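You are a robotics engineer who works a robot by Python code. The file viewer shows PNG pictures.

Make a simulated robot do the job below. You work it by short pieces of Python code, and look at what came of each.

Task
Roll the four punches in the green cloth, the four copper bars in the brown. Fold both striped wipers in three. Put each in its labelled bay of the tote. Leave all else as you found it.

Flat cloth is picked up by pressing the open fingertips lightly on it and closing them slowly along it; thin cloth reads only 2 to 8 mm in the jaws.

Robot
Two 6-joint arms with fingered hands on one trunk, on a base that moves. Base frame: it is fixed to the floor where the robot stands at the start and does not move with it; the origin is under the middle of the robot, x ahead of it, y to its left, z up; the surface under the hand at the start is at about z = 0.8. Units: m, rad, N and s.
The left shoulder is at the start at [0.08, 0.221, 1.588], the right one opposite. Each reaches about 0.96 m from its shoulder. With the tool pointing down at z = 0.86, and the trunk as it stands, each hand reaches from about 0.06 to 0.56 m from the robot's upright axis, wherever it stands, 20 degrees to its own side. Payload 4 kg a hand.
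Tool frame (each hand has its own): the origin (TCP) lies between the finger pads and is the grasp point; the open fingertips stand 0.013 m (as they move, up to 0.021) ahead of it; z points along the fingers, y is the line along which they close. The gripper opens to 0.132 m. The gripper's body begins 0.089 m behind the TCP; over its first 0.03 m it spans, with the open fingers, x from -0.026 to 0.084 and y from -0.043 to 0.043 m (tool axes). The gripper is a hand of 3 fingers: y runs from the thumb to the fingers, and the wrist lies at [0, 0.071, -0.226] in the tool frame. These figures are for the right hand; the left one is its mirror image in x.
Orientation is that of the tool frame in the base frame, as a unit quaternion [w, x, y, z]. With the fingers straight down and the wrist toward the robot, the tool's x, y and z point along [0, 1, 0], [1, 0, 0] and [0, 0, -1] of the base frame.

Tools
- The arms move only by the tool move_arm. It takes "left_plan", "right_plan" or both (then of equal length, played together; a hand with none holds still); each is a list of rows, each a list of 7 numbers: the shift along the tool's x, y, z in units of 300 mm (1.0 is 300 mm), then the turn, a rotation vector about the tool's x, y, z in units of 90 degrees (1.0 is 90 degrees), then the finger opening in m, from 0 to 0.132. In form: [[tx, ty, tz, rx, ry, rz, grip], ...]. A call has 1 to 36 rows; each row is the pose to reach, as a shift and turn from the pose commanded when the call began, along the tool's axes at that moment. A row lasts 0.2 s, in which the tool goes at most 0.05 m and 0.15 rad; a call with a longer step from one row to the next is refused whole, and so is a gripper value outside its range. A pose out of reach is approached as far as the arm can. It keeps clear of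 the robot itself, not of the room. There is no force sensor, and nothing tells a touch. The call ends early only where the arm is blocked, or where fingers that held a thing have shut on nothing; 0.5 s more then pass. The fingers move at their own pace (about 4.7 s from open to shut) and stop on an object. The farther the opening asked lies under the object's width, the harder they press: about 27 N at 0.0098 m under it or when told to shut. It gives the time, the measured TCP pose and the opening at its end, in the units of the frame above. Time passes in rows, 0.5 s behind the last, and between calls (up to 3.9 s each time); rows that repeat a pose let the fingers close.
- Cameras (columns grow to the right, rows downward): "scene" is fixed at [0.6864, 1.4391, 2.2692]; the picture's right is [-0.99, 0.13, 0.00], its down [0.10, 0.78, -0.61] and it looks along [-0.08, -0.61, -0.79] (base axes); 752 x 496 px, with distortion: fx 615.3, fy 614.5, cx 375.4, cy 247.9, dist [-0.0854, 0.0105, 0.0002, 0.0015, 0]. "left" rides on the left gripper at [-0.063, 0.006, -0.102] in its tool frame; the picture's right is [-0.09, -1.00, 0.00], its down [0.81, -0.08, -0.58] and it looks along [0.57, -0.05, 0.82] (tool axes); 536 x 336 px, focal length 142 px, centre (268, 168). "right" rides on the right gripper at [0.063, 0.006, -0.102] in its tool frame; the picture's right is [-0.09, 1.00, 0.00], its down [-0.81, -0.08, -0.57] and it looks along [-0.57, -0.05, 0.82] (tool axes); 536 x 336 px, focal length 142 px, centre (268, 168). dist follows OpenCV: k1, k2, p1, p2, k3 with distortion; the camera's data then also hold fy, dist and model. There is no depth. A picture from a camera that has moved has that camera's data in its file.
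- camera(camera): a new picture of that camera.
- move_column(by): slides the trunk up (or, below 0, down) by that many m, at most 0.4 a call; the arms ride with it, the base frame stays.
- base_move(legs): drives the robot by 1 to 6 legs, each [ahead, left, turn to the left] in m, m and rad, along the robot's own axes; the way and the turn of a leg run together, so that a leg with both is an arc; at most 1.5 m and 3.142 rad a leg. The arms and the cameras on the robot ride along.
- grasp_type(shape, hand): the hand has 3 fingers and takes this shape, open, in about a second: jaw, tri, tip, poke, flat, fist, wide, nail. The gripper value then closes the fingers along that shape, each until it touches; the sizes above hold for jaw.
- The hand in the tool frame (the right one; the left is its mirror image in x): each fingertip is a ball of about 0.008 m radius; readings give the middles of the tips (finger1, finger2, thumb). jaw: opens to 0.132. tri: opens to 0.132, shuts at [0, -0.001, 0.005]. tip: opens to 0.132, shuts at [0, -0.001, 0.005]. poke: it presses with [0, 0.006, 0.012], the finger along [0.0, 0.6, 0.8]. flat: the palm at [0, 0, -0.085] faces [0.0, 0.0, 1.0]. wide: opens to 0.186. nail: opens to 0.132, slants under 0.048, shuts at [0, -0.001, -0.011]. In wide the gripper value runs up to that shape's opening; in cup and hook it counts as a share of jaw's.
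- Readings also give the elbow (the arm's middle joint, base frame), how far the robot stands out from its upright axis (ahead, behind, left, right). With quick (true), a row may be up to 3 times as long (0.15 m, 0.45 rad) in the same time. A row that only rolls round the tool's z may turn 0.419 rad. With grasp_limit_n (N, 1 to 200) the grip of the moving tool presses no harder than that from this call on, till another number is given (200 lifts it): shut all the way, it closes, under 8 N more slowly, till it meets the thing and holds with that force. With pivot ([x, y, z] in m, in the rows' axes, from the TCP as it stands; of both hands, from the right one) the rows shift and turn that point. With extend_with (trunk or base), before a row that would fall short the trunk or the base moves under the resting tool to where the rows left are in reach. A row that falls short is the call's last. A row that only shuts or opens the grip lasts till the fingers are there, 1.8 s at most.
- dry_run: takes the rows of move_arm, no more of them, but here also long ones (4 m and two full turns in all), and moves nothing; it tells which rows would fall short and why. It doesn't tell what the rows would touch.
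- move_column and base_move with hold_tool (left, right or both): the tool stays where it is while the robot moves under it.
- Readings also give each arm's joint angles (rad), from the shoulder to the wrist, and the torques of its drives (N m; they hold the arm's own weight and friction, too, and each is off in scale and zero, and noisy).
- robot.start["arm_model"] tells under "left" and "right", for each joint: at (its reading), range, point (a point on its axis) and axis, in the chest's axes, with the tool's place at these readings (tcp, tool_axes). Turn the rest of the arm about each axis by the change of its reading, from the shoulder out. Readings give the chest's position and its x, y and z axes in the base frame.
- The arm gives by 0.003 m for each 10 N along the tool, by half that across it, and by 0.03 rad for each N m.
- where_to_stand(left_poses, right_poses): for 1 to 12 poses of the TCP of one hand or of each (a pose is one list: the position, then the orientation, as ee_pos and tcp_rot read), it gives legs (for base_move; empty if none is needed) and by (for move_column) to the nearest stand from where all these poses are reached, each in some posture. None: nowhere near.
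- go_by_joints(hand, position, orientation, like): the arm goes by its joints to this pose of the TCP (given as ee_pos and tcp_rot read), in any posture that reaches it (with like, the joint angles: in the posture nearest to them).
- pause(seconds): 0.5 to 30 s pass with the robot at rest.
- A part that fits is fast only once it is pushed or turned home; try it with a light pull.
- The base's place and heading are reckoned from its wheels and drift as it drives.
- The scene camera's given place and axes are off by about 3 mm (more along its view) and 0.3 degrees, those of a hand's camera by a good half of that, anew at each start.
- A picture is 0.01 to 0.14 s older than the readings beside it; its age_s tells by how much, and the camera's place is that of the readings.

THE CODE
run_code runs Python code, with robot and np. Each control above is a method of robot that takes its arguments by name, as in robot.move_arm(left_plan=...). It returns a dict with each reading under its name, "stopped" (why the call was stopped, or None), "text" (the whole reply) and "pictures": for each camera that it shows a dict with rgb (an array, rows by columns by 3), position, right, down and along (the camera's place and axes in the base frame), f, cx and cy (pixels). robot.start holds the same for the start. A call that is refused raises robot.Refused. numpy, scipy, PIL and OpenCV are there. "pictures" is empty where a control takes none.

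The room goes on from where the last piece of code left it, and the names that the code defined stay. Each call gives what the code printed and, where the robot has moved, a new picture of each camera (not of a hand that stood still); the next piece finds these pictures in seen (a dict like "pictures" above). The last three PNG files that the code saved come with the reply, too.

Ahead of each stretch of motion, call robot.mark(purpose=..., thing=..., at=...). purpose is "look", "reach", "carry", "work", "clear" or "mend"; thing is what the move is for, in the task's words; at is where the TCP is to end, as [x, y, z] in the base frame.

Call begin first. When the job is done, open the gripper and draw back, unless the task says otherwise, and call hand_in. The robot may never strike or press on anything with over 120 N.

Request:
begin()

```text
The code runs in /workdir/runs/start0.
time_s: 0.0
left_ee_pos: [0.4527, 0.4196, 0.9034]
left_tcp_rot: [0.001, 0.707, 0.707, -0.001]
left_grip_width: 0.132
left_shape: jaw
left_fingertips: [[-0.0116, 0.0731, 0.0044], [0.0121, 0.0739, 0.0054], [-0.001, -0.0753, 0.0034]]
left_joint angles: [0.422, 0.333, 0.0, 1.009, -0.29, -1.977, -0.45]
left_joint torques: [0.07, 13.47, -0.36, 5.03, -0.28, -0.45, 0.1]
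left_elbow: [0.224, 0.286, 1.245]
right_ee_pos: [0.5627, -0.077, 0.9586]
right_tcp_rot: [0.001, 0.707, 0.707, 0.001]
right_grip_width: 0.132
right_shape: jaw
right_fingertips: [[0.0117, 0.0739, 0.0052], [-0.0117, 0.074, 0.005], [-0.0004, -0.0752, 0.0043]]
right_joint angles: [-0.255, 0.597, 0.0, 0.752, 0.18, -2.018, 0.276]
right_joint torques: [1.43, 18.25, -3.14, 5.54, -0.28, -0.65, -0.12]
right_elbow: [0.314, -0.16, 1.299]
trunk travel left (down, up): [-0.84, 0.0]
robot x, y, heading: [-0.0018, -0.0011, -0.002]
stands out: [0.69, 0.29, 0.47, 0.31]
chest position: [0.0046, 0.0014, 1.5874]
chest axes: [[1.0, 0.0, -0.0029], [0.0, 1.0, -0.0009], [0.0029, 0.0009, 1.0]]
at 0 s; pictures: scene, right, left
```

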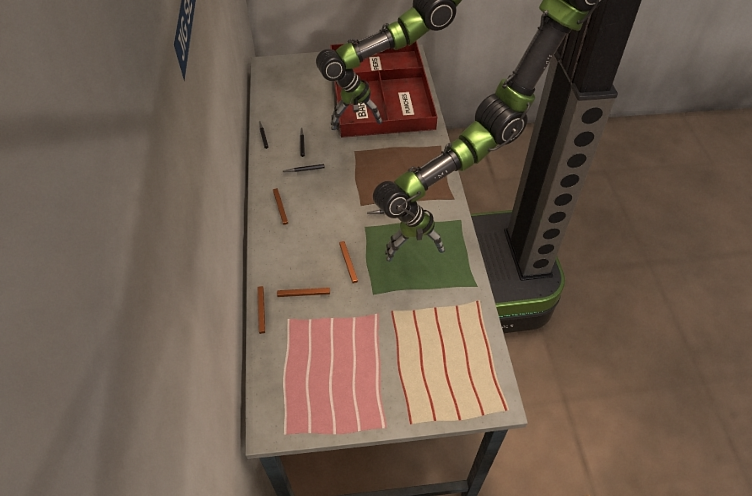

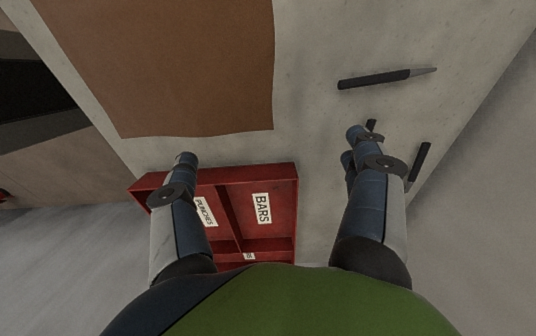

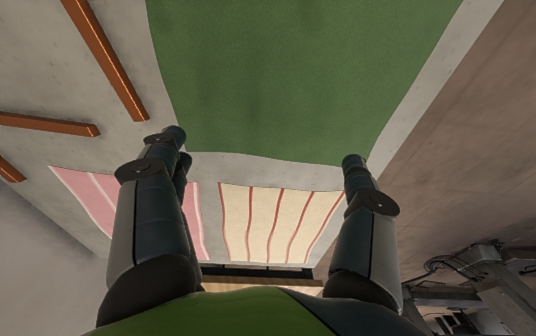

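```python
import pickle, os
from PIL import Image
print(robot.start.keys())
for k,v in robot.start.items():
    if k not in('pictures','text'): print(k, v)
for k,p in robot.start['pictures'].items():
    print(k,{a:b for a,b in p.items() if a!='rgb'})
P=robot.start['pictures']
im=Image.fromarray(P['scene']['rgb'])
im.crop((230,30,550,270)).resize((1280,960),Image.LANCZOS).save('a.png')
im.crop((230,210,550,470)).resize((1280,1040),Image.LANCZOS).save('b.png')
Image.fromarray(P['right']['rgb']).resize((1608,1008),Image.LANCZOS).save('c.png')
print([m for m in dir(robot) if not m.startswith('_')])
```

```text
dict_keys(['stopped', 'text', 'time_s', 'left_ee_pos', 'left_tcp_rot', 'left_grip_width', 'left_shape', 'left_fingertips', 'left_joint angles', 'left_joint torques', 'left_elbow', 'right_ee_pos', 'right_tcp_rot', 'right_grip_width', 'right_shape', 'right_fingertips', 'right_joint angles', 'right_joint torques', 'right_elbow', 'trunk travel left (down, up)', 'robot x, y, heading', 'stands out', 'chest position', 'chest axes', 'pictures', 'arm_model'])
stopped None
time_s 0.0
left_ee_pos [0.4527, 0.4196, 0.9034]
left_tcp_rot [0.001, 0.707, 0.707, -0.001]
left_grip_width 0.132
left_shape jaw
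left_fingertips [[-0.0116, 0.0731, 0.0044], [0.0121, 0.0739, 0.0054], [-0.001, -0.0753, 0.0034]]
left_joint angles [0.422, 0.333, 0.0, 1.009, -0.29, -1.977, -0.45]
left_joint torques [0.07, 13.47, -0.36, 5.03, -0.28, -0.45, 0.1]
left_elbow [0.224, 0.286, 1.245]
right_ee_pos [0.5627, -0.077, 0.9586]
right_tcp_rot [0.001, 0.707, 0.707, 0.001]
right_grip_width 0.132
right_shape jaw
right_fingertips [[0.0117, 0.0739, 0.0052], [-0.0117, 0.074, 0.005], [-0.0004, -0.0752, 0.0043]]
right_joint angles [-0.255, 0.597, 0.0, 0.752, 0.18, -2.018, 0.276]
right_joint torques [1.43, 18.25, -3.14, 5.54, -0.28, -0.65, -0.12]
right_elbow [0.314, -0.16, 1.299]
trunk travel left (down, up) [-0.84, 0.0]
robot x, y, heading [-0.0018, -0.0011, -0.002]
stands out [0.69, 0.29, 0.47, 0.31]
chest position [0.0046, 0.0014, 1.5874]
chest axes [[1.0, 0.0, -0.0029], [0.0, 1.0, -0.0009], [0.0029, 0.0009, 1.0]]
arm_model {'left': {'at': [0.42289, 0.33266, 0.0, 1.0095, -0.2899, -1.97746, -0.45029], 'range': [[-1.8675, 1.8675], [-1.15192, 2.16421], [0.0, 0.0], [0.03491, 2.56563], [-2.86234, 2.86234], [-2.00713, 2.00713], [-3.00197, 3.00197]], 'point': [[0.0751, 0.2193, 0.1042], [0.0754, 0.2194, 0.0006], [0.1092, 0.2346, -0.1057], [0.2208, 0.2847, -0.341], [0.3103, 0.3249, -0.4025], [0.517, 0.4179, -0.4545], [0.4723, 0.418, -0.5084]], 'axis': [[-0.0029, -0.0009, 1.0], [0.4103, -0.9119, 0.0004], [0.0, 0.0, 0.0], [0.4103, -0.9119, 0.0004], [-0.8888, -0.3998, 0.2238], [0.3349, -0.9002, -0.2783], [0.6388, -0.0002, 0.7694]], 'slides': [False, False, False, False, False, False, False], 'tcp': [0.4475, 0.418, -0.6805], 'tool_axes': [[-0.0001, 1.0, 0.0004], [1.0, 0.0001, 0.0052], [0.0052, 0.0004, -1.0]]}, 'right': {'at': [-0.25429, 0.59655, 0.0, 0.75259, 0.18029, -2.01795, 0.27611], 'range': [[-1.8675, 1.8675], [-1.15192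, 2.16421], [0.0, 0.0], [0.03491, 2.56563], [-2.86234, 2.86234], [-2.00713, 2.00713], [-3.00197, 3.00197]], 'point': [[0.0751, -0.2223, 0.1038], [0.0754, -0.2222, 0.0002], [0.1368, -0.2063, -0.0927], [0.3105, -0.1611, -0.288], [0.406, -0.1363, -0.3488], [0.6257, -0.0792, -0.3992], [0.5812, -0.079, -0.4533]], 'axis': [[0.0029, 0.0009, -1.0], [0.2515, -0.9678, -0.0001], [0.0, 0.0, 0.0], [0.2515, -0.9678, -0.0001], [0.9448, 0.2456, -0.2169], [0.2098, -0.9619, -0.1752], [-0.6355, 0.002, -0.7721]], 'slides': [False, False, False, False, False, False, False], 'tcp': [0.5571, -0.0787, -0.6255], 'tool_axes': [[0.0008, 1.0, 0.0019], [1.0, -0.0008, 0.0095], [0.0095, 0.0019, -1.0]]}}
scene {'position': array([0.6864, 1.4391, 2.2692]), 'right': array([-0.992 ,  0.1266,  0.    ]), 'down': array([ 0.0999,  0.7831, -0.6138]), 'along': array([-0.0777, -0.6089, -0.7895]), 'f': 615.3, 'cx': 375.4, 'cy': 247.9, 'fy': 614.5, 'dist': array([-0.0854,  0.0105,  0.0002,  0.0015,  0.    ]), 'model': 'radial', 'age_s': 0.101}
right {'position': array([ 0.5689, -0.0139,  1.0602]), 'right': array([ 0.9957, -0.0925,  0.0027]), 'down': array([-0.0772, -0.8151,  0.5742]), 'along': array([-0.0509, -0.572 , -0.8188]), 'f': 142.4, 'cx': 268.0, 'cy': 168.0, 'age_s': 0.036}
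left {'position': array([0.4582, 0.3571, 1.0062]), 'right': array([-0.9956, -0.0938,  0.0016]), 'down': array([-0.0759,  0.8149,  0.5746]), 'along': array([-0.0552,  0.572 , -0.8184]), 'f': 142.4, 'cx': 268.0, 'cy': 168.0, 'age_s': 0.031}
['Refused', 'start']
at 0 s; pictures: a.png, b.png, c.png
```

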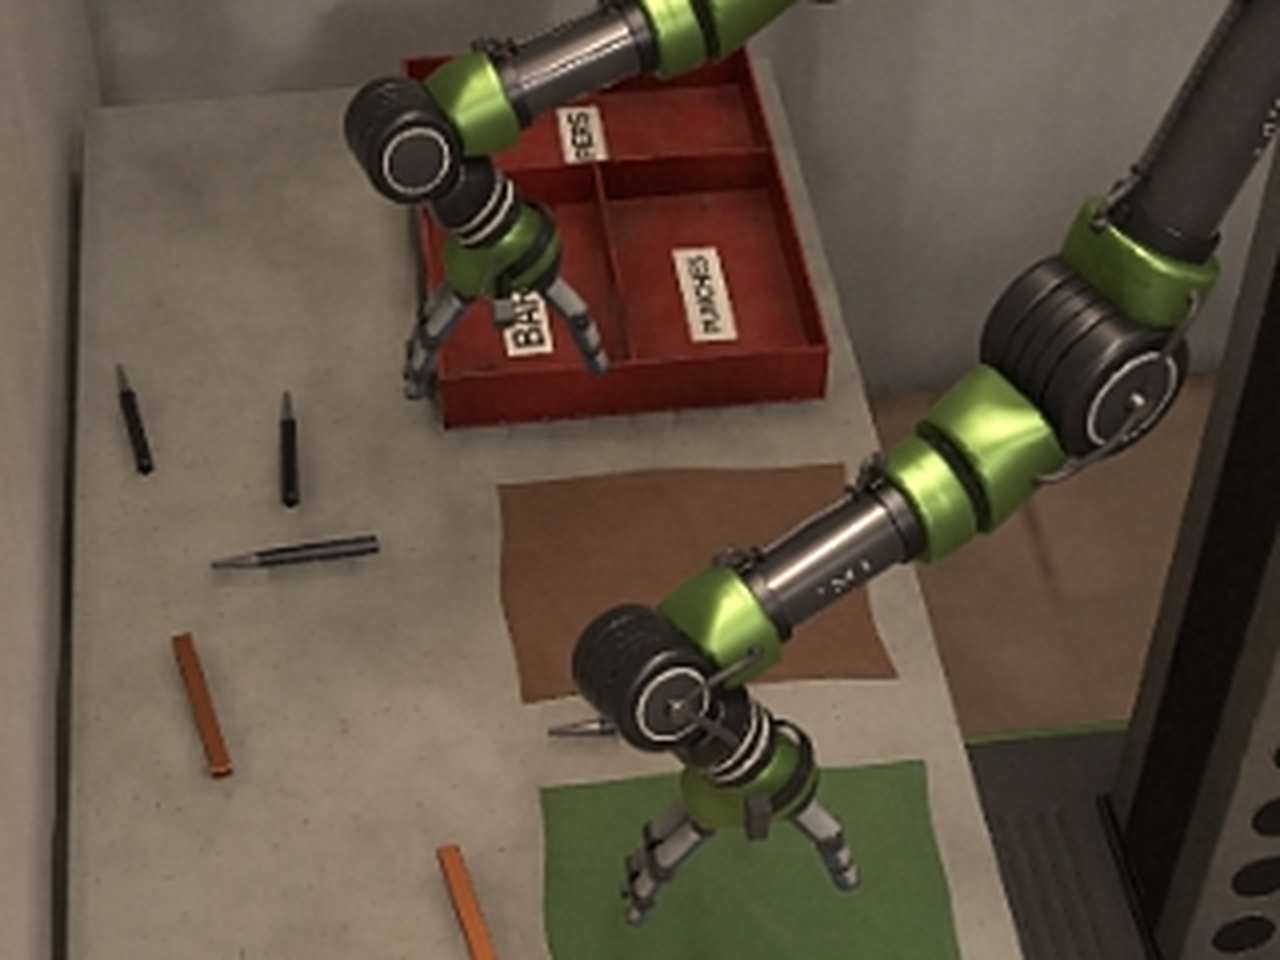

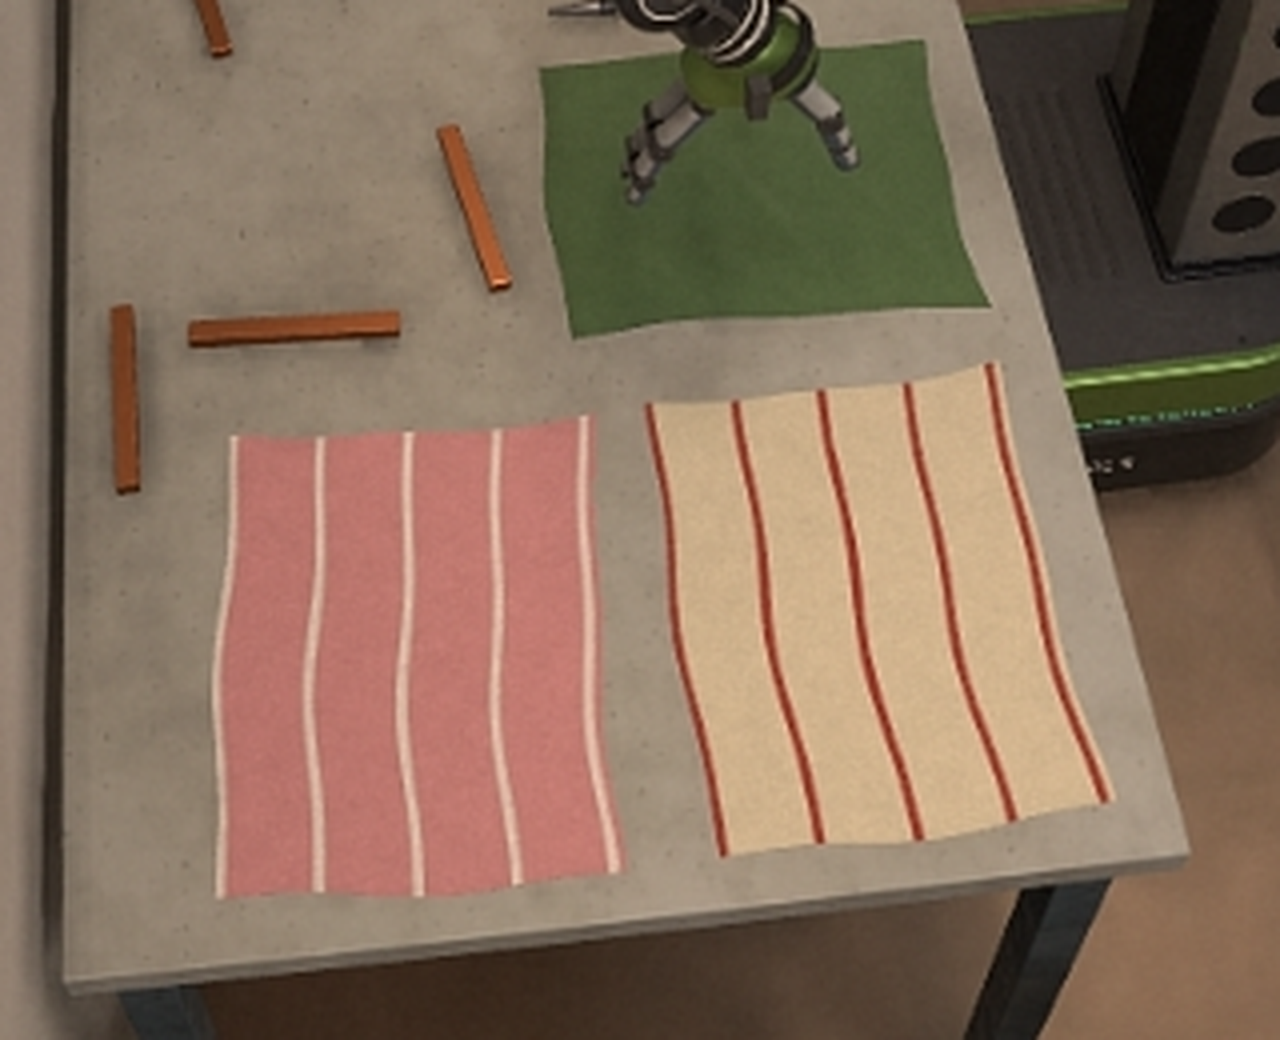

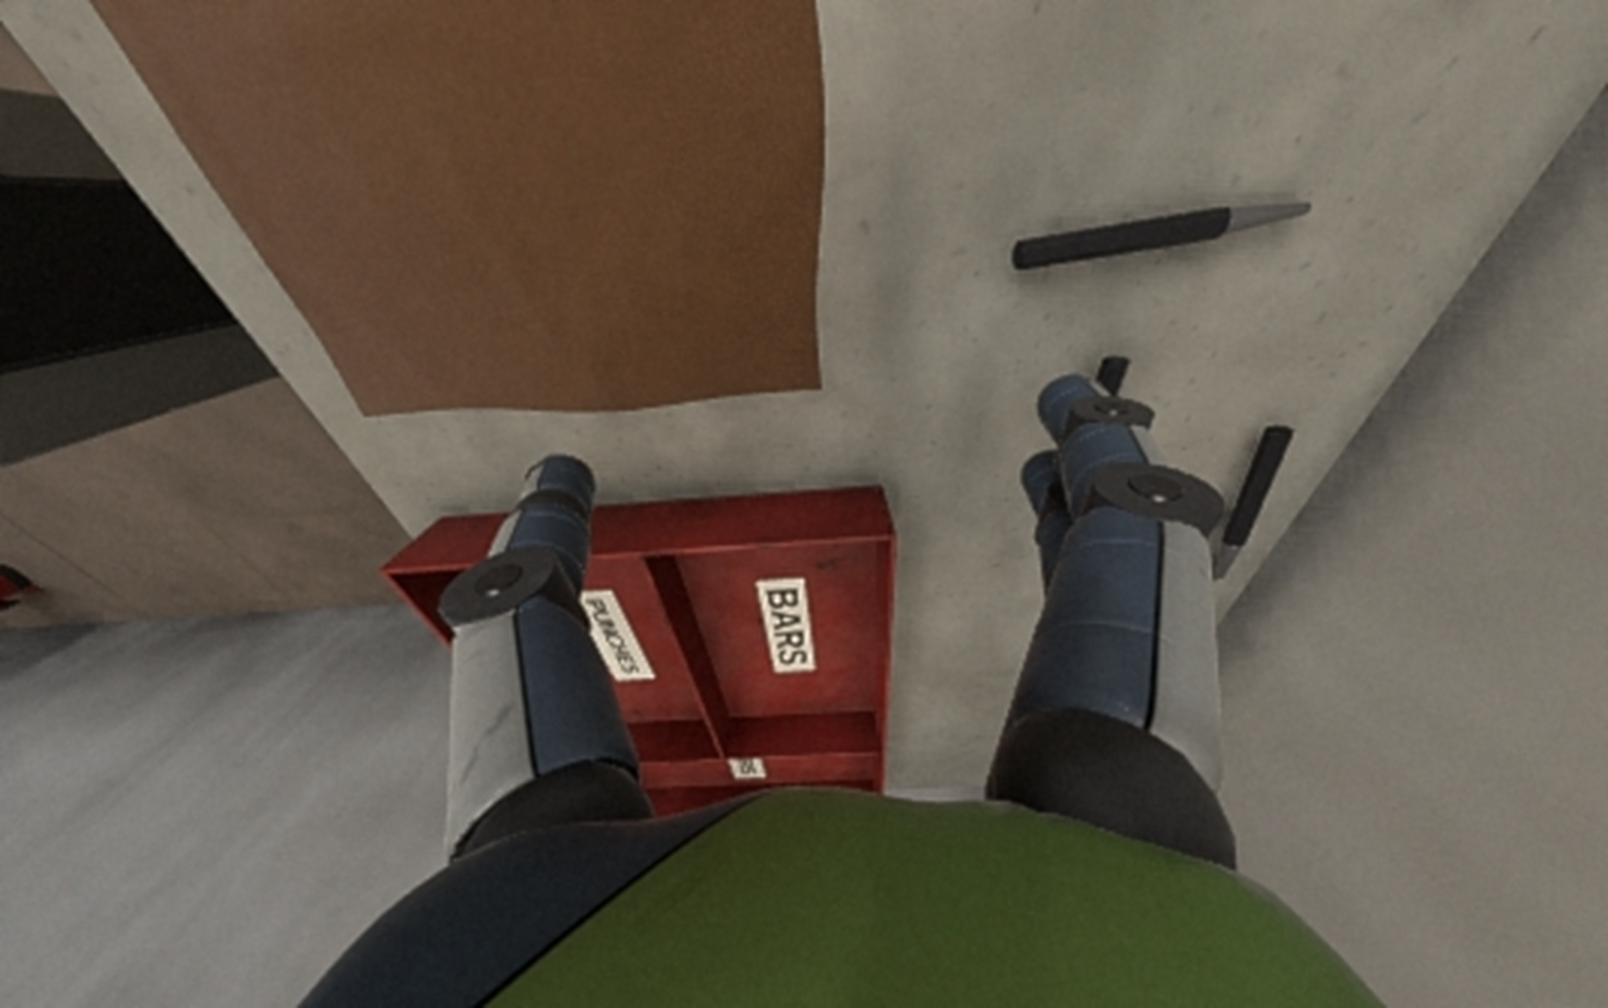

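```python
import cv2
from scipy.spatial.transform import Rotation as Rot, Slerp
from PIL import ImageDraw
def ray(p,u,v):
    fy=p.get('fy',p['f'])
    x=(u-p['cx'])/p['f']; y=(v-p['cy'])/fy
    if p.get('dist') is not None:
        K=np.array([[p['f'],0,p['cx']],[0,fy,p['cy']],[0,0,1.]])
        x,y=cv2.undistortPoints(np.array([[[u,v]]],float),K,np.array(p['dist'],float))[0,0]
    d=np.array(p['right'])*x+np.array(p['down'])*y+np.array(p['along'])
    return np.array(p['position'],float),d/np.linalg.norm(d)
def bp(p,u,v,z):
    o,d=ray(p,u,v); return o+d*(z-o[2])/d[2]
def proj(p,X):
    X=np.asarray(X,float); D=X-np.array(p['position'])
    zz=D@np.array(p['along']); x=D@np.array(p['right'])/zz; y=D@np.array(p['down'])/zz
    if p.get('dist') is not None:
        k1,k2,p1,p2,k3=p['dist']; r2=x*x+y*y; s=1+k1*r2+k2*r2**2+k3*r2**3
        x,y=x*s+2*p1*x*y+p2*(r2+2*x*x), y*s+p1*(r2+2*y*y)+2*p2*x*y
    u=x*p['f']+p['cx']; v=y*p.get('fy',p['f'])+p['cy']
    u=np.where(zz>0.005,u,-1e4)
    return np.stack([u,v],-1)
def tri(*obs):
    A=np.zeros((3,3));b=np.zeros(3);R=[]
    for p,u,v in obs:
        o,d=ray(p,u,v); M=np.eye(3)-np.outer(d,d); A+=M;b+=M@o;R.append((o,M))
    X=np.linalg.solve(A,b); return X,[round(float(np.linalg.norm(M@(X-o))),4) for o,M in R]
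def ortho(p,x0,x1,y0,y1,z,res=0.001,grid=0.05,name=None):
    # picture: up = +x, left = +y
    xs=np.arange(x1,x0,-res); ys=np.arange(y1,y0,-res)
    X,Y=np.meshgrid(xs,ys,indexing='ij')
    uv=proj(p,np.stack([X,Y,np.full_like(X,z)],-1)).astype(np.float32)
    img=cv2.remap(p['rgb'],uv[...,0],uv[...,1],cv2.INTER_CUBIC)
    im=Image.fromarray(img)
    if grid:
        d=ImageDraw.Draw(im,'RGBA')
        for x in np.arange(np.ceil(x0/grid-1e-6)*grid,x1,grid):
            r=(x1-x)/res; d.line([(0,r),(im.width,r)],fill=(0,255,255,60)); d.text((2,r),'%.2f'%x,fill=(255,255,0,255))
        for y in np.arange(np.ceil(y0/grid-1e-6)*grid,y1,grid):
            c=(y1-y)/res; d.line([(c,0),(c,im.height)],fill=(0,255,255,60)); d.text((c+1,2),'%.2f'%y,fill=(255,255,0,255))
    if name: im.save(name)
    return im
S,Rr,L=P['scene'],P['right'],P['left']
def sa(u,v): return (230+u/4-0.375,30+v/4-0.375)
def sb(u,v): return (230+u/4-0.375,210+v/4-0.375)
def rc(u,v): return (u/3-0.333,v/3-0.333)
print(tri((S,*sa(499,486)),(Rr,*rc(822,389))))
print(tri((S,*sa(843,464)),(Rr,*rc(364,416))))
print(tri((S,*sa(213,566)),(Rr,*rc(1310,206))))
print('tote',tri((S,*sa(444,428)),(Rr,*rc(882,486))))
print('tote',tri((S,*sa(826,397)),(Rr,*rc(442,517))))
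print('tote top',tri((S,*sa(828,346)),(Rr,*rc(381,570))))
print('tote top',tri((S,*sa(440,378)),(Rr,*rc(895,535))))
print(tri((S,*sb(647,404)),(L,218.5,183)))
print(tri((S,*sb(231,436)),(L,48,165.5)))
Image.fromarray(L['rgb']).resize((1608,1008),Image.LANCZOS).save('c.png')
ortho(S,0.2,1.05,-0.8,1.1,0.8,0.00125,0.1,'a.png')
```

```text
(array([ 0.5667974 , -0.09892791,  0.82440478]), [0.0045, 0.0045])
(array([ 0.26498447, -0.10467858,  0.79955045]), [0.0076, 0.0076])
(array([ 0.8062851 , -0.03732639,  0.81804602]), [0.0023, 0.0023])
tote (array([ 0.60306346, -0.15635522,  0.84275479]), [0.0002, 0.0002])
tote (array([ 0.26210055, -0.19376689,  0.79548269]), [0.0095, 0.0095])
tote top (array([ 0.26326585, -0.19407596,  0.85458348]), [0.0088, 0.0088])
tote top (array([ 0.60242082, -0.14847532,  0.90251331]), [0.0032, 0.0032])
(array([0.52915656, 0.5374187 , 0.8088034 ]), [0.0027, 0.0027])
(array([0.81606942, 0.52643763, 0.80590568]), [0.0001, 0.0001])
at 0 s; pictures: c.png, a.png
```

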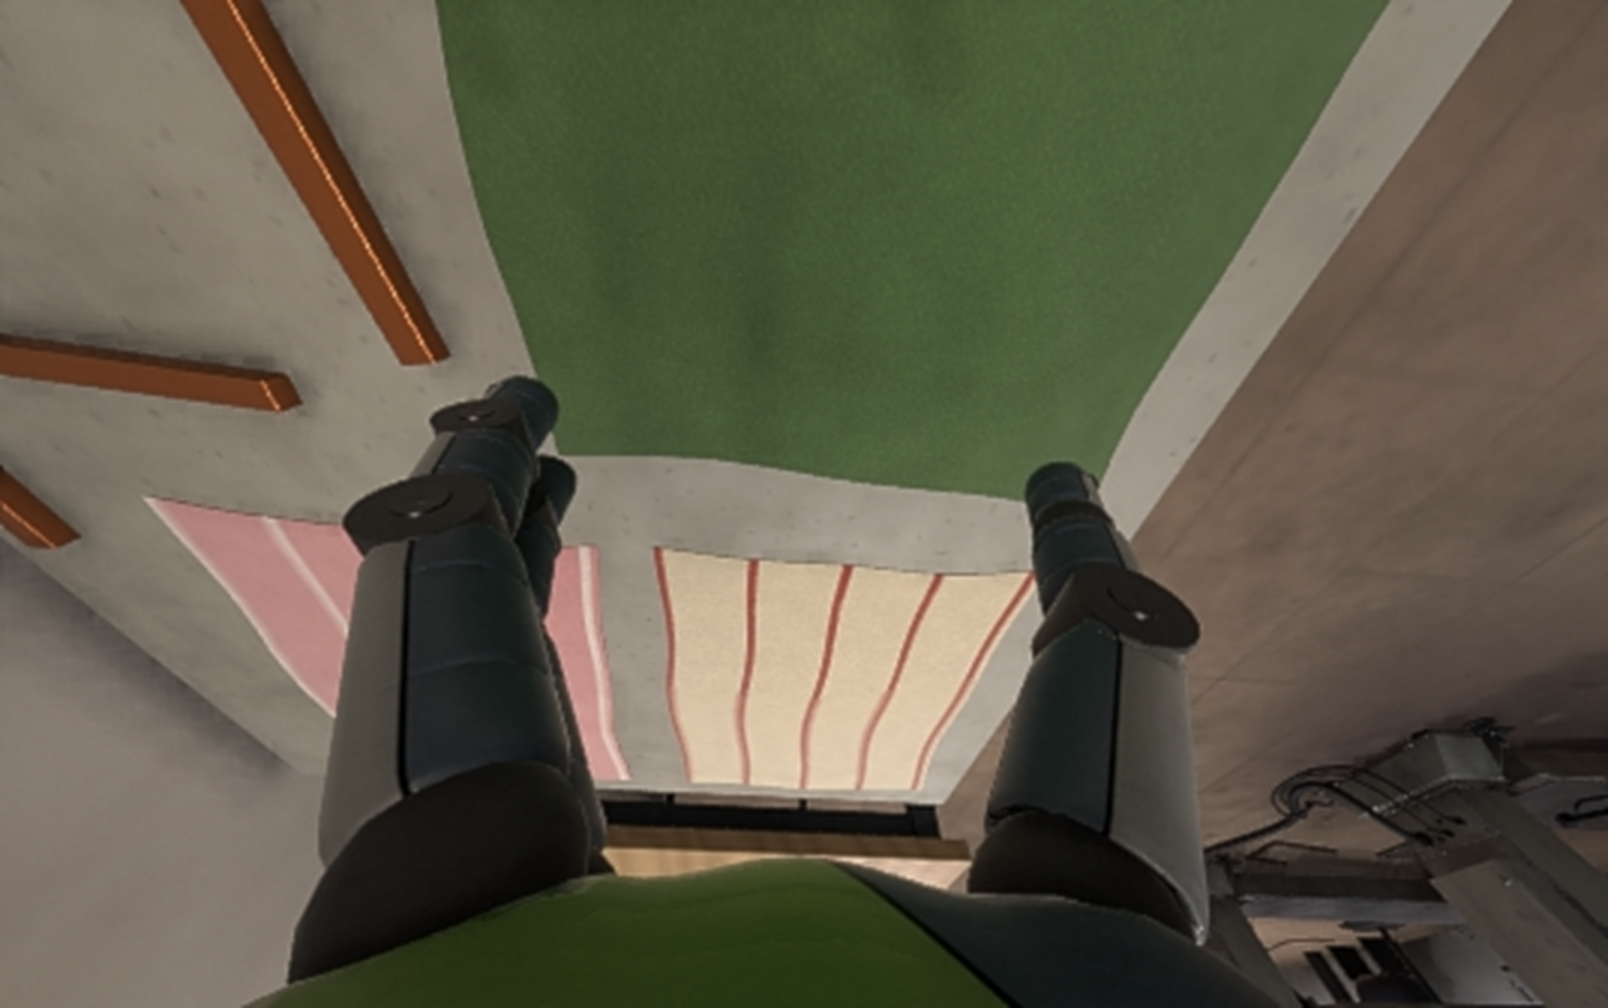

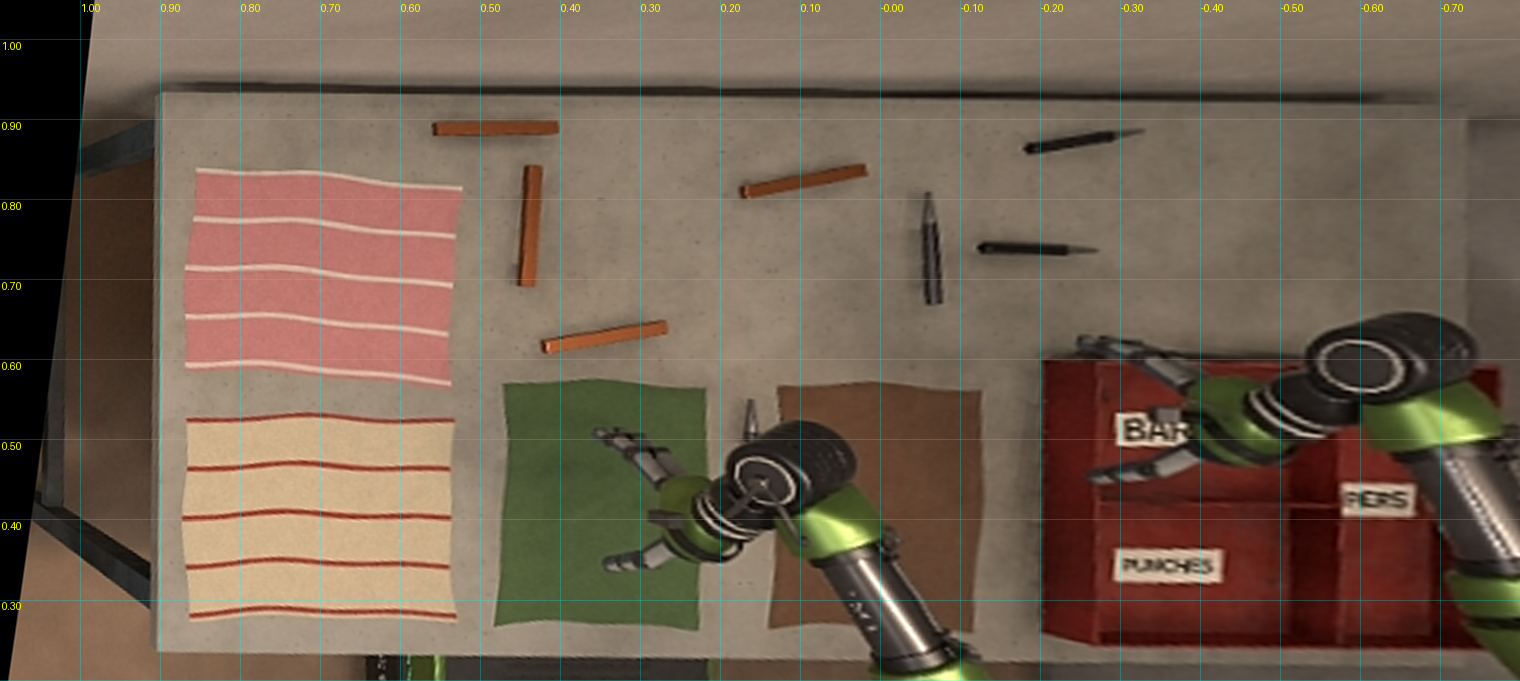

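```python
ortho(Rr,0.2,1.0,-0.75,0.25,0.8,0.0008,0.05,'a.png')
ortho(L,0.2,1.0,0.15,0.95,0.8,0.0008,0.05,'b.png')
ortho(S,0.2,1.0,-0.35,0.6,0.8,0.0007,0.05,'c.png')
```

```text
at 0 s; pictures: a.png, b.png, c.png
```

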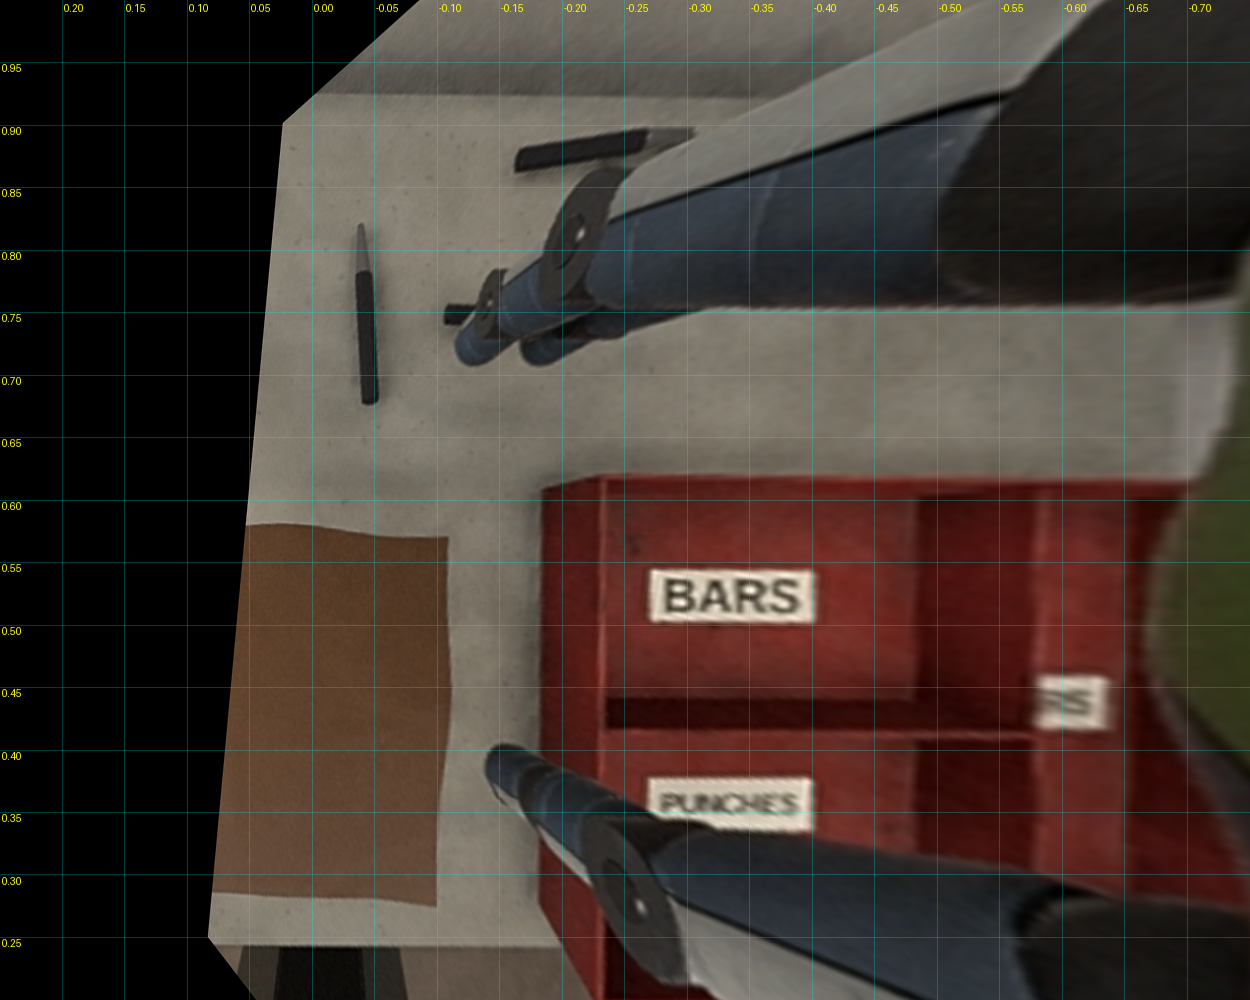

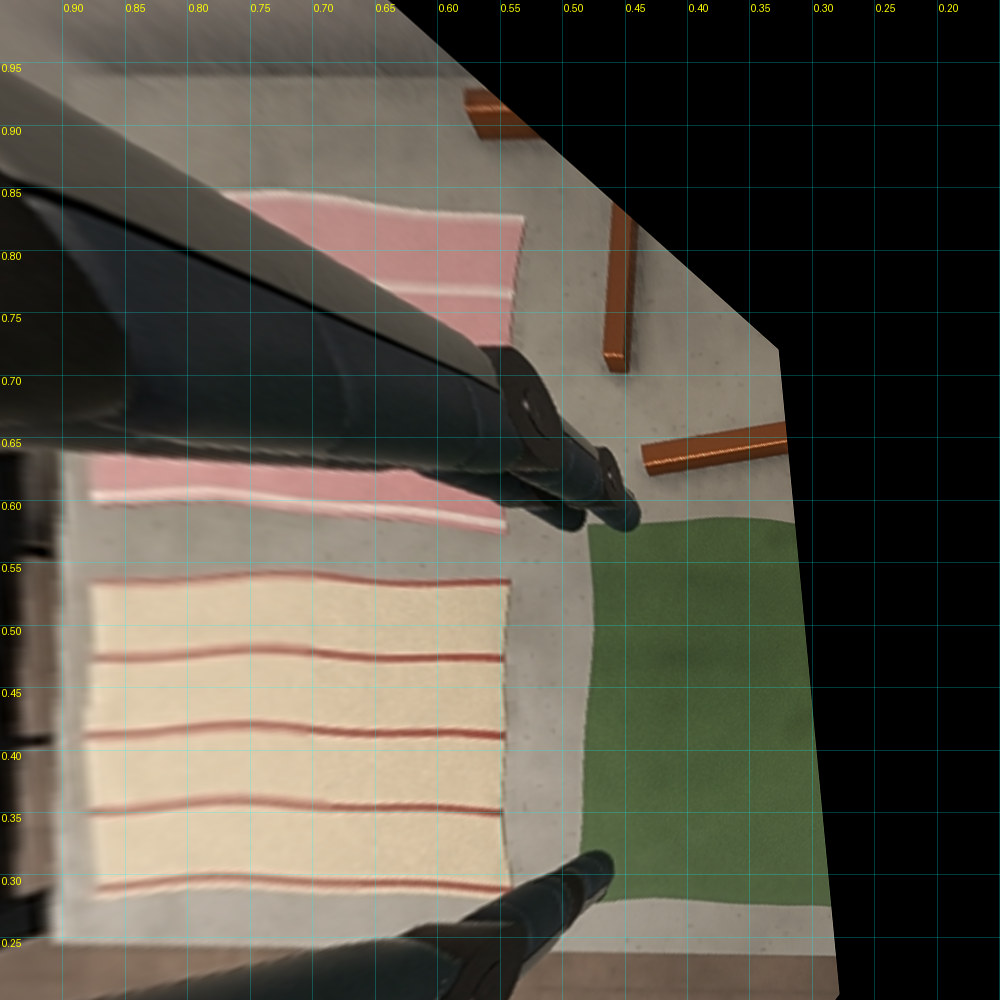

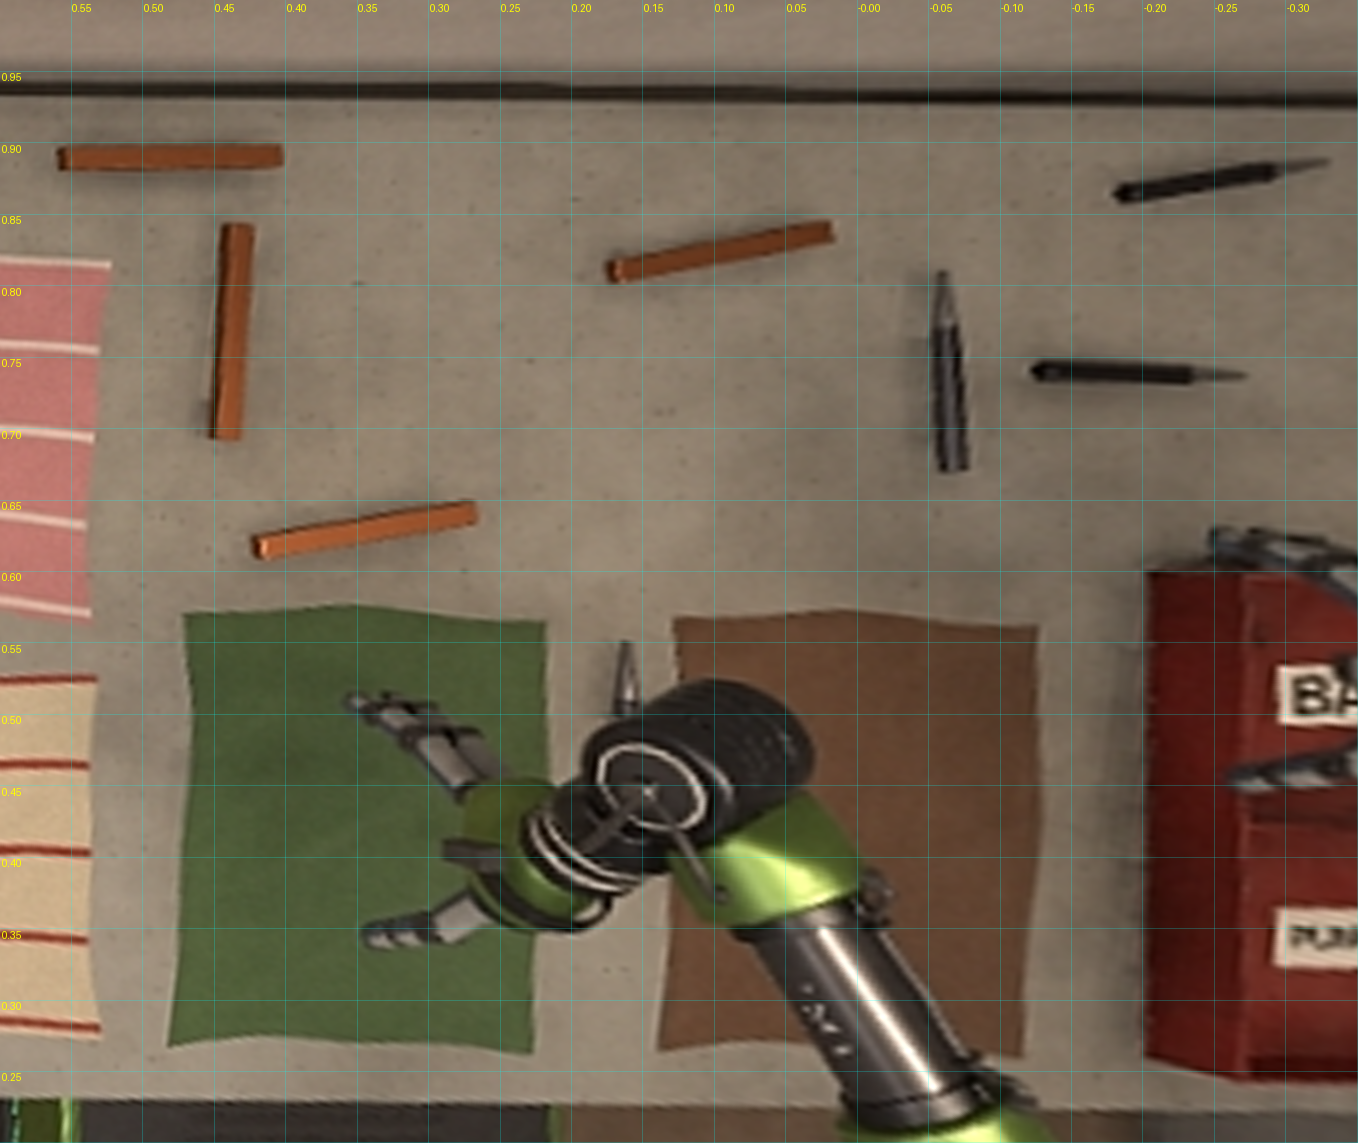

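```python
from scipy.optimize import least_squares
AM=robot.start['arm_model']
ST={k:v for k,v in robot.start.items()}
def fk_chest(h,q,pts=False):
    m=AM[h]; R=np.eye(3); t=np.zeros(3); out=[]; axs=[]
    for i in range(7):
        a=np.array(m['axis'][i]); p=np.array(m['point'][i])
        out.append(R@p+t)
        if np.linalg.norm(a)<0.5: axs.append(a); continue
        a=a/np.linalg.norm(a); axs.append(R@a)
        th=q[i]-m['at'][i]; K=np.array([[0,-a[2],a[1]],[a[2],0,-a[0]],[-a[1],a[0],0]])
        Ri=np.eye(3)+np.sin(th)*K+(1-np.cos(th))*K@K
        t=t+R@(p-Ri@p); R=R@Ri
    T=R@np.array(m['tcp'])+t; Rt=R@np.array(m['tool_axes']).T
    return (T,Rt,np.array(out),np.array(axs)) if pts else (T,Rt)
def q2R(q): return Rot.from_quat([q[1],q[2],q[3],q[0]]).as_matrix()
def R2q(R):
    x,y,z,w=Rot.from_matrix(R).as_quat(); return [w,x,y,z]
for h in('left','right'):
    T,Rt=fk_chest(h,ST[h+'_joint angles']); C=np.array(ST['chest axes']).T
    print(h,C@T+ST['chest position'],ST[h+'_ee_pos']); print((C@Rt).round(3))
IDX=[0,1,3,4,5,6]
def ik(h,pos,R,chest,q0,yaw=0.,it=60):
    Cz=Rot.from_euler('z',yaw).as_matrix()@np.array(ST['chest axes']).T
    pc=Cz.T@(np.array(pos)-np.array(chest)); Rc=Cz.T@R
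    q=np.array(q0,float); rg=np.array(AM[h]['range'])
    for _ in range(it):
        T,Rt,pp,ax=fk_chest(h,q,True)
        e=np.r_[pc-T,0.3*Rot.from_matrix(Rc@Rt.T).as_rotvec()]
        if np.linalg.norm(e)<2e-4: break
        J=np.array([np.r_[np.cross(ax[i],T-pp[i]),0.3*ax[i]] for i in IDX]).T
        dq=J.T@np.linalg.solve(J@J.T+1e-4*np.eye(6),e)
        dq*=min(1,0.4/np.abs(dq).max())
        q[IDX]+=dq; q=np.clip(q,rg[:,0],rg[:,1])
    T,Rt,pp,ax=fk_chest(h,q,True)
    err=np.linalg.norm(np.r_[pc-T,0.3*Rot.from_matrix(Rc@Rt.T).as_rotvec()])
    return q,err,(Cz@pp.T).T+np.array(chest)
R0=np.array([[0,1,0],[1,0,0],[0,0,-1.]]).T
def Rd(yaw=0,pitch=0,roll=0):
    # yaw deg about base z; pitch>0: fingers point toward tool +y; roll>0: fingers point toward tool +x
    return Rot.from_euler('z',yaw,degrees=True).as_matrix()@R0@Rot.from_euler('x',-pitch,degrees=True).as_matrix()@Rot.from_euler('y',roll,degrees=True).as_matrix()
print(Rd(0,20)[:,2],Rd(0,0,20)[:,2])
np.set_printoptions(precision=4,suppress=True,linewidth=160)
# reach straight ahead of the right shoulder
for dz in(0,-0.15,-0.3,-0.4):
  for yaw,pitch in((0,0),(0,10),(90,0),(-90,0),(180,0),(180,-10)):
    ok=[]
    for x in np.arange(0.2,0.96,0.02):
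        best=9
        for s in([0,0.5,0,0.9,0,-1.5,0],[0,0.5,0,0.9,0.8,-1.2,-1.5],[0,0.5,0,0.9,-0.8,-1.2,1.5],[0,0.5,0,0.9,0,-0.5,2.9],[0,0.5,0,0.9,0,-0.5,-2.9],[0,0.5,0,0.9,2.8,0.5,0]):
            q,e,_=ik('right',[x,-0.15,0.81],Rd(yaw,pitch),np.array(ST['chest position'])+[0,0,dz],s,it=30)
            best=min(best,e)
            if best<1e-3:break
        if best<1e-3: ok.append(round(x,2))
    print(dz,yaw,pitch,(min(ok),max(ok),len(ok)) if ok else None)
```

```text
left [0.45044363 0.41857499 0.90521196] [0.4527, 0.4196, 0.9034]
[[ 0.001  1.     0.003]
 [ 1.    -0.001 -0.   ]
 [-0.     0.003 -1.   ]]
right [ 0.55986965 -0.07756072  0.96042635] [0.5627, -0.077, 0.9586]
[[-0.     1.     0.006]
 [ 1.     0.     0.001]
 [ 0.001  0.006 -1.   ]]
[ 0.34202014  0.         -0.93969262] [ 0.          0.34202014 -0.93969262]
0 0 0 (np.float64(0.2), np.float64(0.46), 14)
0 0 10 (np.float64(0.2), np.float64(0.52), 17)
0 90 0 (np.float64(0.2), np.float64(0.52), 17)
0 -90 0 (np.float64(0.2), np.float64(0.54), 18)
0 180 0 (np.float64(0.2), np.float64(0.6), 21)
0 180 -10 (np.float64(0.2), np.float64(0.62), 22)
-0.15 0 0 (np.float64(0.58), np.float64(0.6), 2)
-0.15 0 10 (np.float64(0.2), np.float64(0.64), 5)
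-0.15 90 0 (np.float64(0.22), np.float64(0.66), 23)
-0.15 -90 0 (np.float64(0.2), np.float64(0.68), 25)
-0.15 180 0 (np.float64(0.2), np.float64(0.74), 28)
-0.15 180 -10 (np.float64(0.2), np.float64(0.76), 29)
-0.3 0 0 (np.float64(0.68), np.float64(0.68), 1)
-0.3 0 10 (np.float64(0.72), np.float64(0.72), 1)
-0.3 90 0 (np.float64(0.58), np.float64(0.74), 9)
-0.3 -90 0 (np.float64(0.2), np.float64(0.74), 28)
-0.3 180 0 (np.float64(0.26), np.float64(0.82), 24)
-0.3 180 -10 (np.float64(0.22), np.float64(0.84), 32)
-0.4 0 0 None
-0.4 0 10 None
-0.4 90 0 (np.float64(0.7), np.float64(0.76), 4)
-0.4 -90 0 (np.float64(0.6), np.float64(0.78), 10)
-0.4 180 0 (np.float64(0.38), np.float64(0.5), 7)
-0.4 180 -10 (np.float64(0.4), np.float64(0.88), 12)
at 0 s; pictures: none, as the robot has not moved
```

```python
def rotm(a,th):
    K=np.array([[0,-a[2],a[1]],[a[2],0,-a[0]],[-a[1],a[0],0]]); return np.eye(3)+np.sin(th)*K+(1-np.cos(th))*K@K
def wrap(a): return (a+np.pi)%(2*np.pi)-np.pi
def sub1(a,u,v):
    u=u-a*(a@u); v=v-a*(a@v); return np.arctan2(a@np.cross(u,v),u@v)
Z={}
for h in('left','right'):
    T,Rt,pp,ax=fk_chest(h,np.zeros(7),True); Z[h]=(T,Rt,pp,ax)
    print(h,T,'\n',Rt,'\n',pp,'\n',ax)
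CH0=np.array(ST['chest position']); CA0=np.array(ST['chest axes']).T
def aik(h,pos,R,base=(0,0,0),dz=0.):
    Bz=rotm([0,0,1.],base[2]); chest=Bz@(CH0+[0,0,dz])+[base[0],base[1],0]; C=Bz@CA0
    T0,Rt0,pp,ax=Z[h]; rg=np.array(AM[h]['range'])
    pc=C.T@(np.array(pos)-chest); Rc=C.T@R; G=Rc@Rt0.T
    W=pc+G@(pp[5]-T0)
    q=np.zeros(7)
    q[0]=sub1(ax[0],np.array([1.,0,0]),W-pp[1])
    W1=rotm(ax[0],-q[0])@(W-pp[1])
    u=pp[3]-pp[1]; f=pp[5]-pp[3]; lu,lf,d=np.linalg.norm(u),np.linalg.norm(f),np.linalg.norm(W1)
    c=(d*d-lu*lu-lf*lf)/(2*lu*lf)
    if abs(c)>1: return []
    q[3]=np.arccos(c)-sub1(ax[3],u,f)
    q[1]=sub1(ax[1],u+rotm(ax[3],q[3])@f,W1)
    R3=rotm(ax[0],q[0])@rotm(ax[1],q[1])@rotm(ax[3],q[3]); Gw=R3.T@G
    v=Gw@ax[6]; s=np.sign(ax[4]@ax[6]); out=[]
    for sg in(1,-1):
        qq=q.copy(); qq[5]=sg*np.arccos(np.clip(s*(v@ax[4]),-1,1))
        w=rotm(ax[5],qq[5])@ax[6]; qq[4]=sub1(ax[4],w,v)
        G7=(rotm(ax[4],qq[4])@rotm(ax[5],qq[5])).T@Gw; qq[6]=sub1(ax[6],ax[5],G7@ax[5])
        mg=np.minimum(qq-rg[:,0],rg[:,1]-qq)[IDX].min()
        out.append((mg,qq))
    return out
for h in('left','right'): print(aik(h,ST[h+'_ee_pos'],q2R(ST[h+'_tcp_rot'])))
for dz in(0,-0.1,-0.2,-0.3):
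    print('dz',dz,' rows: dist ahead of right shoulder(x), cols yaw')
    yaws=list(range(-180,180,20)); print('     ',' '.join('%5d'%y for y in yaws))
    for x in np.arange(0.2,0.9,0.08):
        row=[]
        for y in yaws:
            s=aik('right',[x,-0.22,0.81],Rd(y),dz=dz)
            row.append('    .' if not s else '%5.2f'%s[1][0])
        print('%.2f '%x,' '.join(row))
```

```text
left [ 0.169   0.2202 -0.9344] 
 [[ 0.0001  0.7642  0.645 ]
 [ 1.     -0.0007  0.0007]
 [ 0.0009  0.645  -0.7642]] 
 [[ 0.0751  0.2193  0.1042]
 [ 0.0754  0.2194  0.0006]
 [ 0.0757  0.2195 -0.112 ]
 [ 0.1145  0.2197 -0.3743]
 [ 0.0768  0.2198 -0.4838]
 [ 0.0775  0.22   -0.7164]
 [ 0.0777  0.2202 -0.7864]] 
 [[-0.0029 -0.0009  1.    ]
 [-0.0001 -1.     -0.0009]
 [ 0.      0.      0.    ]
 [-0.0001 -1.     -0.0009]
 [-0.0028 -0.0009  1.    ]
 [-0.0002 -1.     -0.0009]
 [-0.0028 -0.0009  1.    ]]
right [ 0.1689 -0.2215 -0.9349] 
 [[ 0.0003  0.7642  0.645 ]
 [ 1.     -0.0007  0.0005]
 [ 0.0008  0.645  -0.7642]] 
 [[ 0.0751 -0.2223  0.1038]
 [ 0.0754 -0.2222  0.0002]
 [ 0.0757 -0.2222 -0.1123]
 [ 0.1144 -0.2219 -0.3747]
 [ 0.0768 -0.2218 -0.4843]
 [ 0.0775 -0.2216 -0.7168]
 [ 0.0777 -0.2215 -0.7869]] 
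 [[ 0.0029  0.0009 -1.    ]
 [-0.     -1.     -0.0009]
 [ 0.      0.      0.    ]
 [-0.     -1.     -0.0009]
 [ 0.0029  0.0009 -1.    ]
 [-0.0001 -1.     -0.0009]
 [ 0.0028  0.0009 -1.    ]]
[(np.float64(0.008299439857971436), array([0.4227, 0.347 , 0.    , 0.9819, 2.854 , 1.9676, 2.6943])), (np.float64(0.03950109899617771), array([ 0.4227,  0.347 ,  0.    ,  0.9819, -0.2876, -1.9676, -0.4474]))]
[(np.float64(-0.1010597719778712), array([-0.2545,  0.6195,  0.    ,  0.7061, -2.9634,  1.9988, -2.8699])), (np.float64(0.008333643888384312), array([-0.2545,  0.6195,  0.    ,  0.7061,  0.1782, -1.9988,  0.2716]))]
dz 0  rows: dist ahead of right shoulder(x), cols yaw
       -180  -160  -140  -120  -100   -80   -60   -40   -20     0    20    40    60    80   100   120   140   160
0.20  -0.08  0.50  0.54  0.60  0.61  0.46  0.35  0.27  0.22  0.21  0.22  0.27  0.35  0.46  0.60  0.60  0.55  0.50
0.28  -0.12  0.66  0.70  0.75  0.68  0.49  0.35  0.25  0.19  0.16  0.18  0.25  0.35  0.49  0.67  0.75  0.70  0.66
0.36  -0.13  0.73  0.88  0.94  0.71  0.52  0.37  0.26  0.20  0.18  0.20  0.26  0.37  0.52  0.71  0.94  0.88  0.74
0.44  -0.13  0.66  1.09  0.98  0.76  0.57  0.44  0.35  0.30  0.28  0.30  0.35  0.44  0.57  0.75  0.97  1.09  0.66
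0.52  -0.14  0.66  0.90  0.79  0.64  0.39     .     .     .     .     .     .     .  0.39  0.64  0.79  0.90  0.67
0.60  -0.13  0.44     .     .     .     .     .     .     .     .     .     .     .     .     .     .     .  0.44
0.68      .     .     .     .     .     .     .     .     .     .     .     .     .     .     .     .     .     .
0.76      .     .     .     .     .     .     .     .     .     .     .     .     .     .     .     .     .     .
0.84      .     .     .     .     .     .     .     .     .     .     .     .     .     .     .     .     .     .
dz -0.1  rows: dist ahead of right shoulder(x), cols yaw
       -180  -160  -140  -120  -100   -80   -60   -40   -20     0    20    40    60    80   100   120   140   160
0.20  -0.11  0.35  0.40  0.46  0.40  0.24  0.10  0.01 -0.05 -0.07 -0.05  0.00  0.10  0.23  0.39  0.46  0.40  0.35
0.28  -0.13  0.54  0.58  0.64  0.46  0.26  0.09 -0.03 -0.11 -0.14 -0.11 -0.03  0.09  0.25  0.46  0.64  0.58  0.54
0.36  -0.13  0.51  0.77  0.72  0.48  0.27  0.10 -0.04 -0.12 -0.15 -0.12 -0.04  0.09  0.27  0.48  0.72  0.77  0.52
0.44  -0.14  0.45  0.90  0.74  0.51  0.30  0.13 -0.00 -0.08 -0.11 -0.09 -0.00  0.13  0.30  0.50  0.73  0.91  0.46
0.52  -0.14  0.43  0.88  0.78  0.56  0.37  0.21  0.10  0.03  0.01  0.03  0.09  0.21  0.37  0.56  0.77  0.88  0.43
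0.60  -0.14  0.44  0.91  0.86  0.67  0.52  0.34     .     .     .     .     .  0.34  0.51  0.67  0.86  0.91  0.45
0.68  -0.14  0.53  0.53     .     .     .     .     .     .     .     .     .     .     .     .     .  0.52  0.53
0.76      .     .     .     .     .     .     .     .     .     .     .     .     .     .     .     .     .     .
0.84      .     .     .     .     .     .     .     .     .     .     .     .     .     .     .     .     .     .
dz -0.2  rows: dist ahead of right shoulder(x), cols yaw
       -180  -160  -140  -120  -100   -80   -60   -40   -20     0    20    40    60    80   100   120   140   160
0.20  -0.11  0.24  0.26  0.28  0.20  0.01 -0.14 -0.25 -0.32 -0.35 -0.33 -0.25 -0.14  0.01  0.19  0.28  0.26  0.24
0.28  -0.13  0.31  0.33  0.36  0.25  0.03 -0.15 -0.29 -0.39 -0.42 -0.39 -0.30 -0.16  0.03  0.24  0.36  0.33  0.31
0.36  -0.14  0.39  0.46  0.50  0.26  0.04 -0.15 -0.30 -0.41 -0.44 -0.41 -0.30 -0.15  0.04  0.26  0.49  0.46  0.39
0.44  -0.14  0.33  0.62  0.51  0.28  0.07 -0.12 -0.27 -0.38 -0.42 -0.38 -0.27 -0.12  0.07  0.28  0.51  0.63  0.34
0.52  -0.14  0.32  0.71  0.54  0.33  0.13 -0.05 -0.20 -0.30 -0.33 -0.30 -0.20 -0.06  0.12  0.33  0.54  0.71  0.32
0.60  -0.14  0.32  0.72  0.61  0.41  0.22  0.06 -0.06 -0.13 -0.16 -0.13 -0.06  0.06  0.22  0.41  0.61  0.72  0.32
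0.68  -0.14  0.34  0.77  0.73  0.56  0.43     .     .     .     .     .     .     .  0.43  0.56  0.73  0.77  0.35
0.76  -0.14  0.44  0.31     .     .     .     .     .     .     .     .     .     .     .     .     .  0.31  0.45
0.84      .     .     .     .     .     .     .     .     .     .     .     .     .     .     .     .     .     .
dz -0.3  rows: dist ahead of right shoulder(x), cols yaw
       -180  -160  -140  -120  -100   -80   -60   -40   -20     0    20    40    60    80   100   120   140   160
0.20  -0.12 -0.06 -0.04 -0.02 -0.03 -0.23 -0.40 -0.53 -0.63 -0.66 -0.63 -0.54 -0.40 -0.24 -0.04 -0.02 -0.04 -0.06
0.28  -0.13  0.02  0.05  0.09  0.01 -0.20 -0.40 -0.56 -0.68 -0.73 -0.69 -0.57 -0.40 -0.21  0.01  0.09  0.05  0.02
0.36  -0.14  0.16  0.20  0.24  0.03 -0.18 -0.38 -0.55 -0.69 -0.74 -0.69 -0.56 -0.38 -0.18  0.03  0.24  0.20  0.16
0.44  -0.14  0.24  0.38  0.27  0.06 -0.14 -0.34 -0.51 -0.64 -0.70 -0.65 -0.51 -0.34 -0.14  0.06  0.27  0.38  0.25
0.52  -0.14  0.23  0.49  0.31  0.12 -0.08 -0.27 -0.44 -0.56 -0.61 -0.56 -0.44 -0.27 -0.08  0.12  0.31  0.49  0.23
0.60  -0.14  0.24  0.55  0.39  0.20  0.01 -0.17 -0.32 -0.43 -0.46 -0.43 -0.32 -0.17  0.01  0.20  0.38  0.55  0.24
0.68  -0.14  0.26  0.62  0.50  0.32  0.15  0.00 -0.09 -0.13 -0.13 -0.13 -0.09  0.00  0.15  0.32  0.50  0.62  0.26
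0.76  -0.14  0.30  0.71  0.69  0.39     .     .     .     .     .     .     .     .     .  0.38  0.69  0.71  0.30
0.84      .     .     .     .     .     .     .     .     .     .     .     .     .     .     .     .     .     .
at 0 s; pictures: none, as the robot has not moved
```

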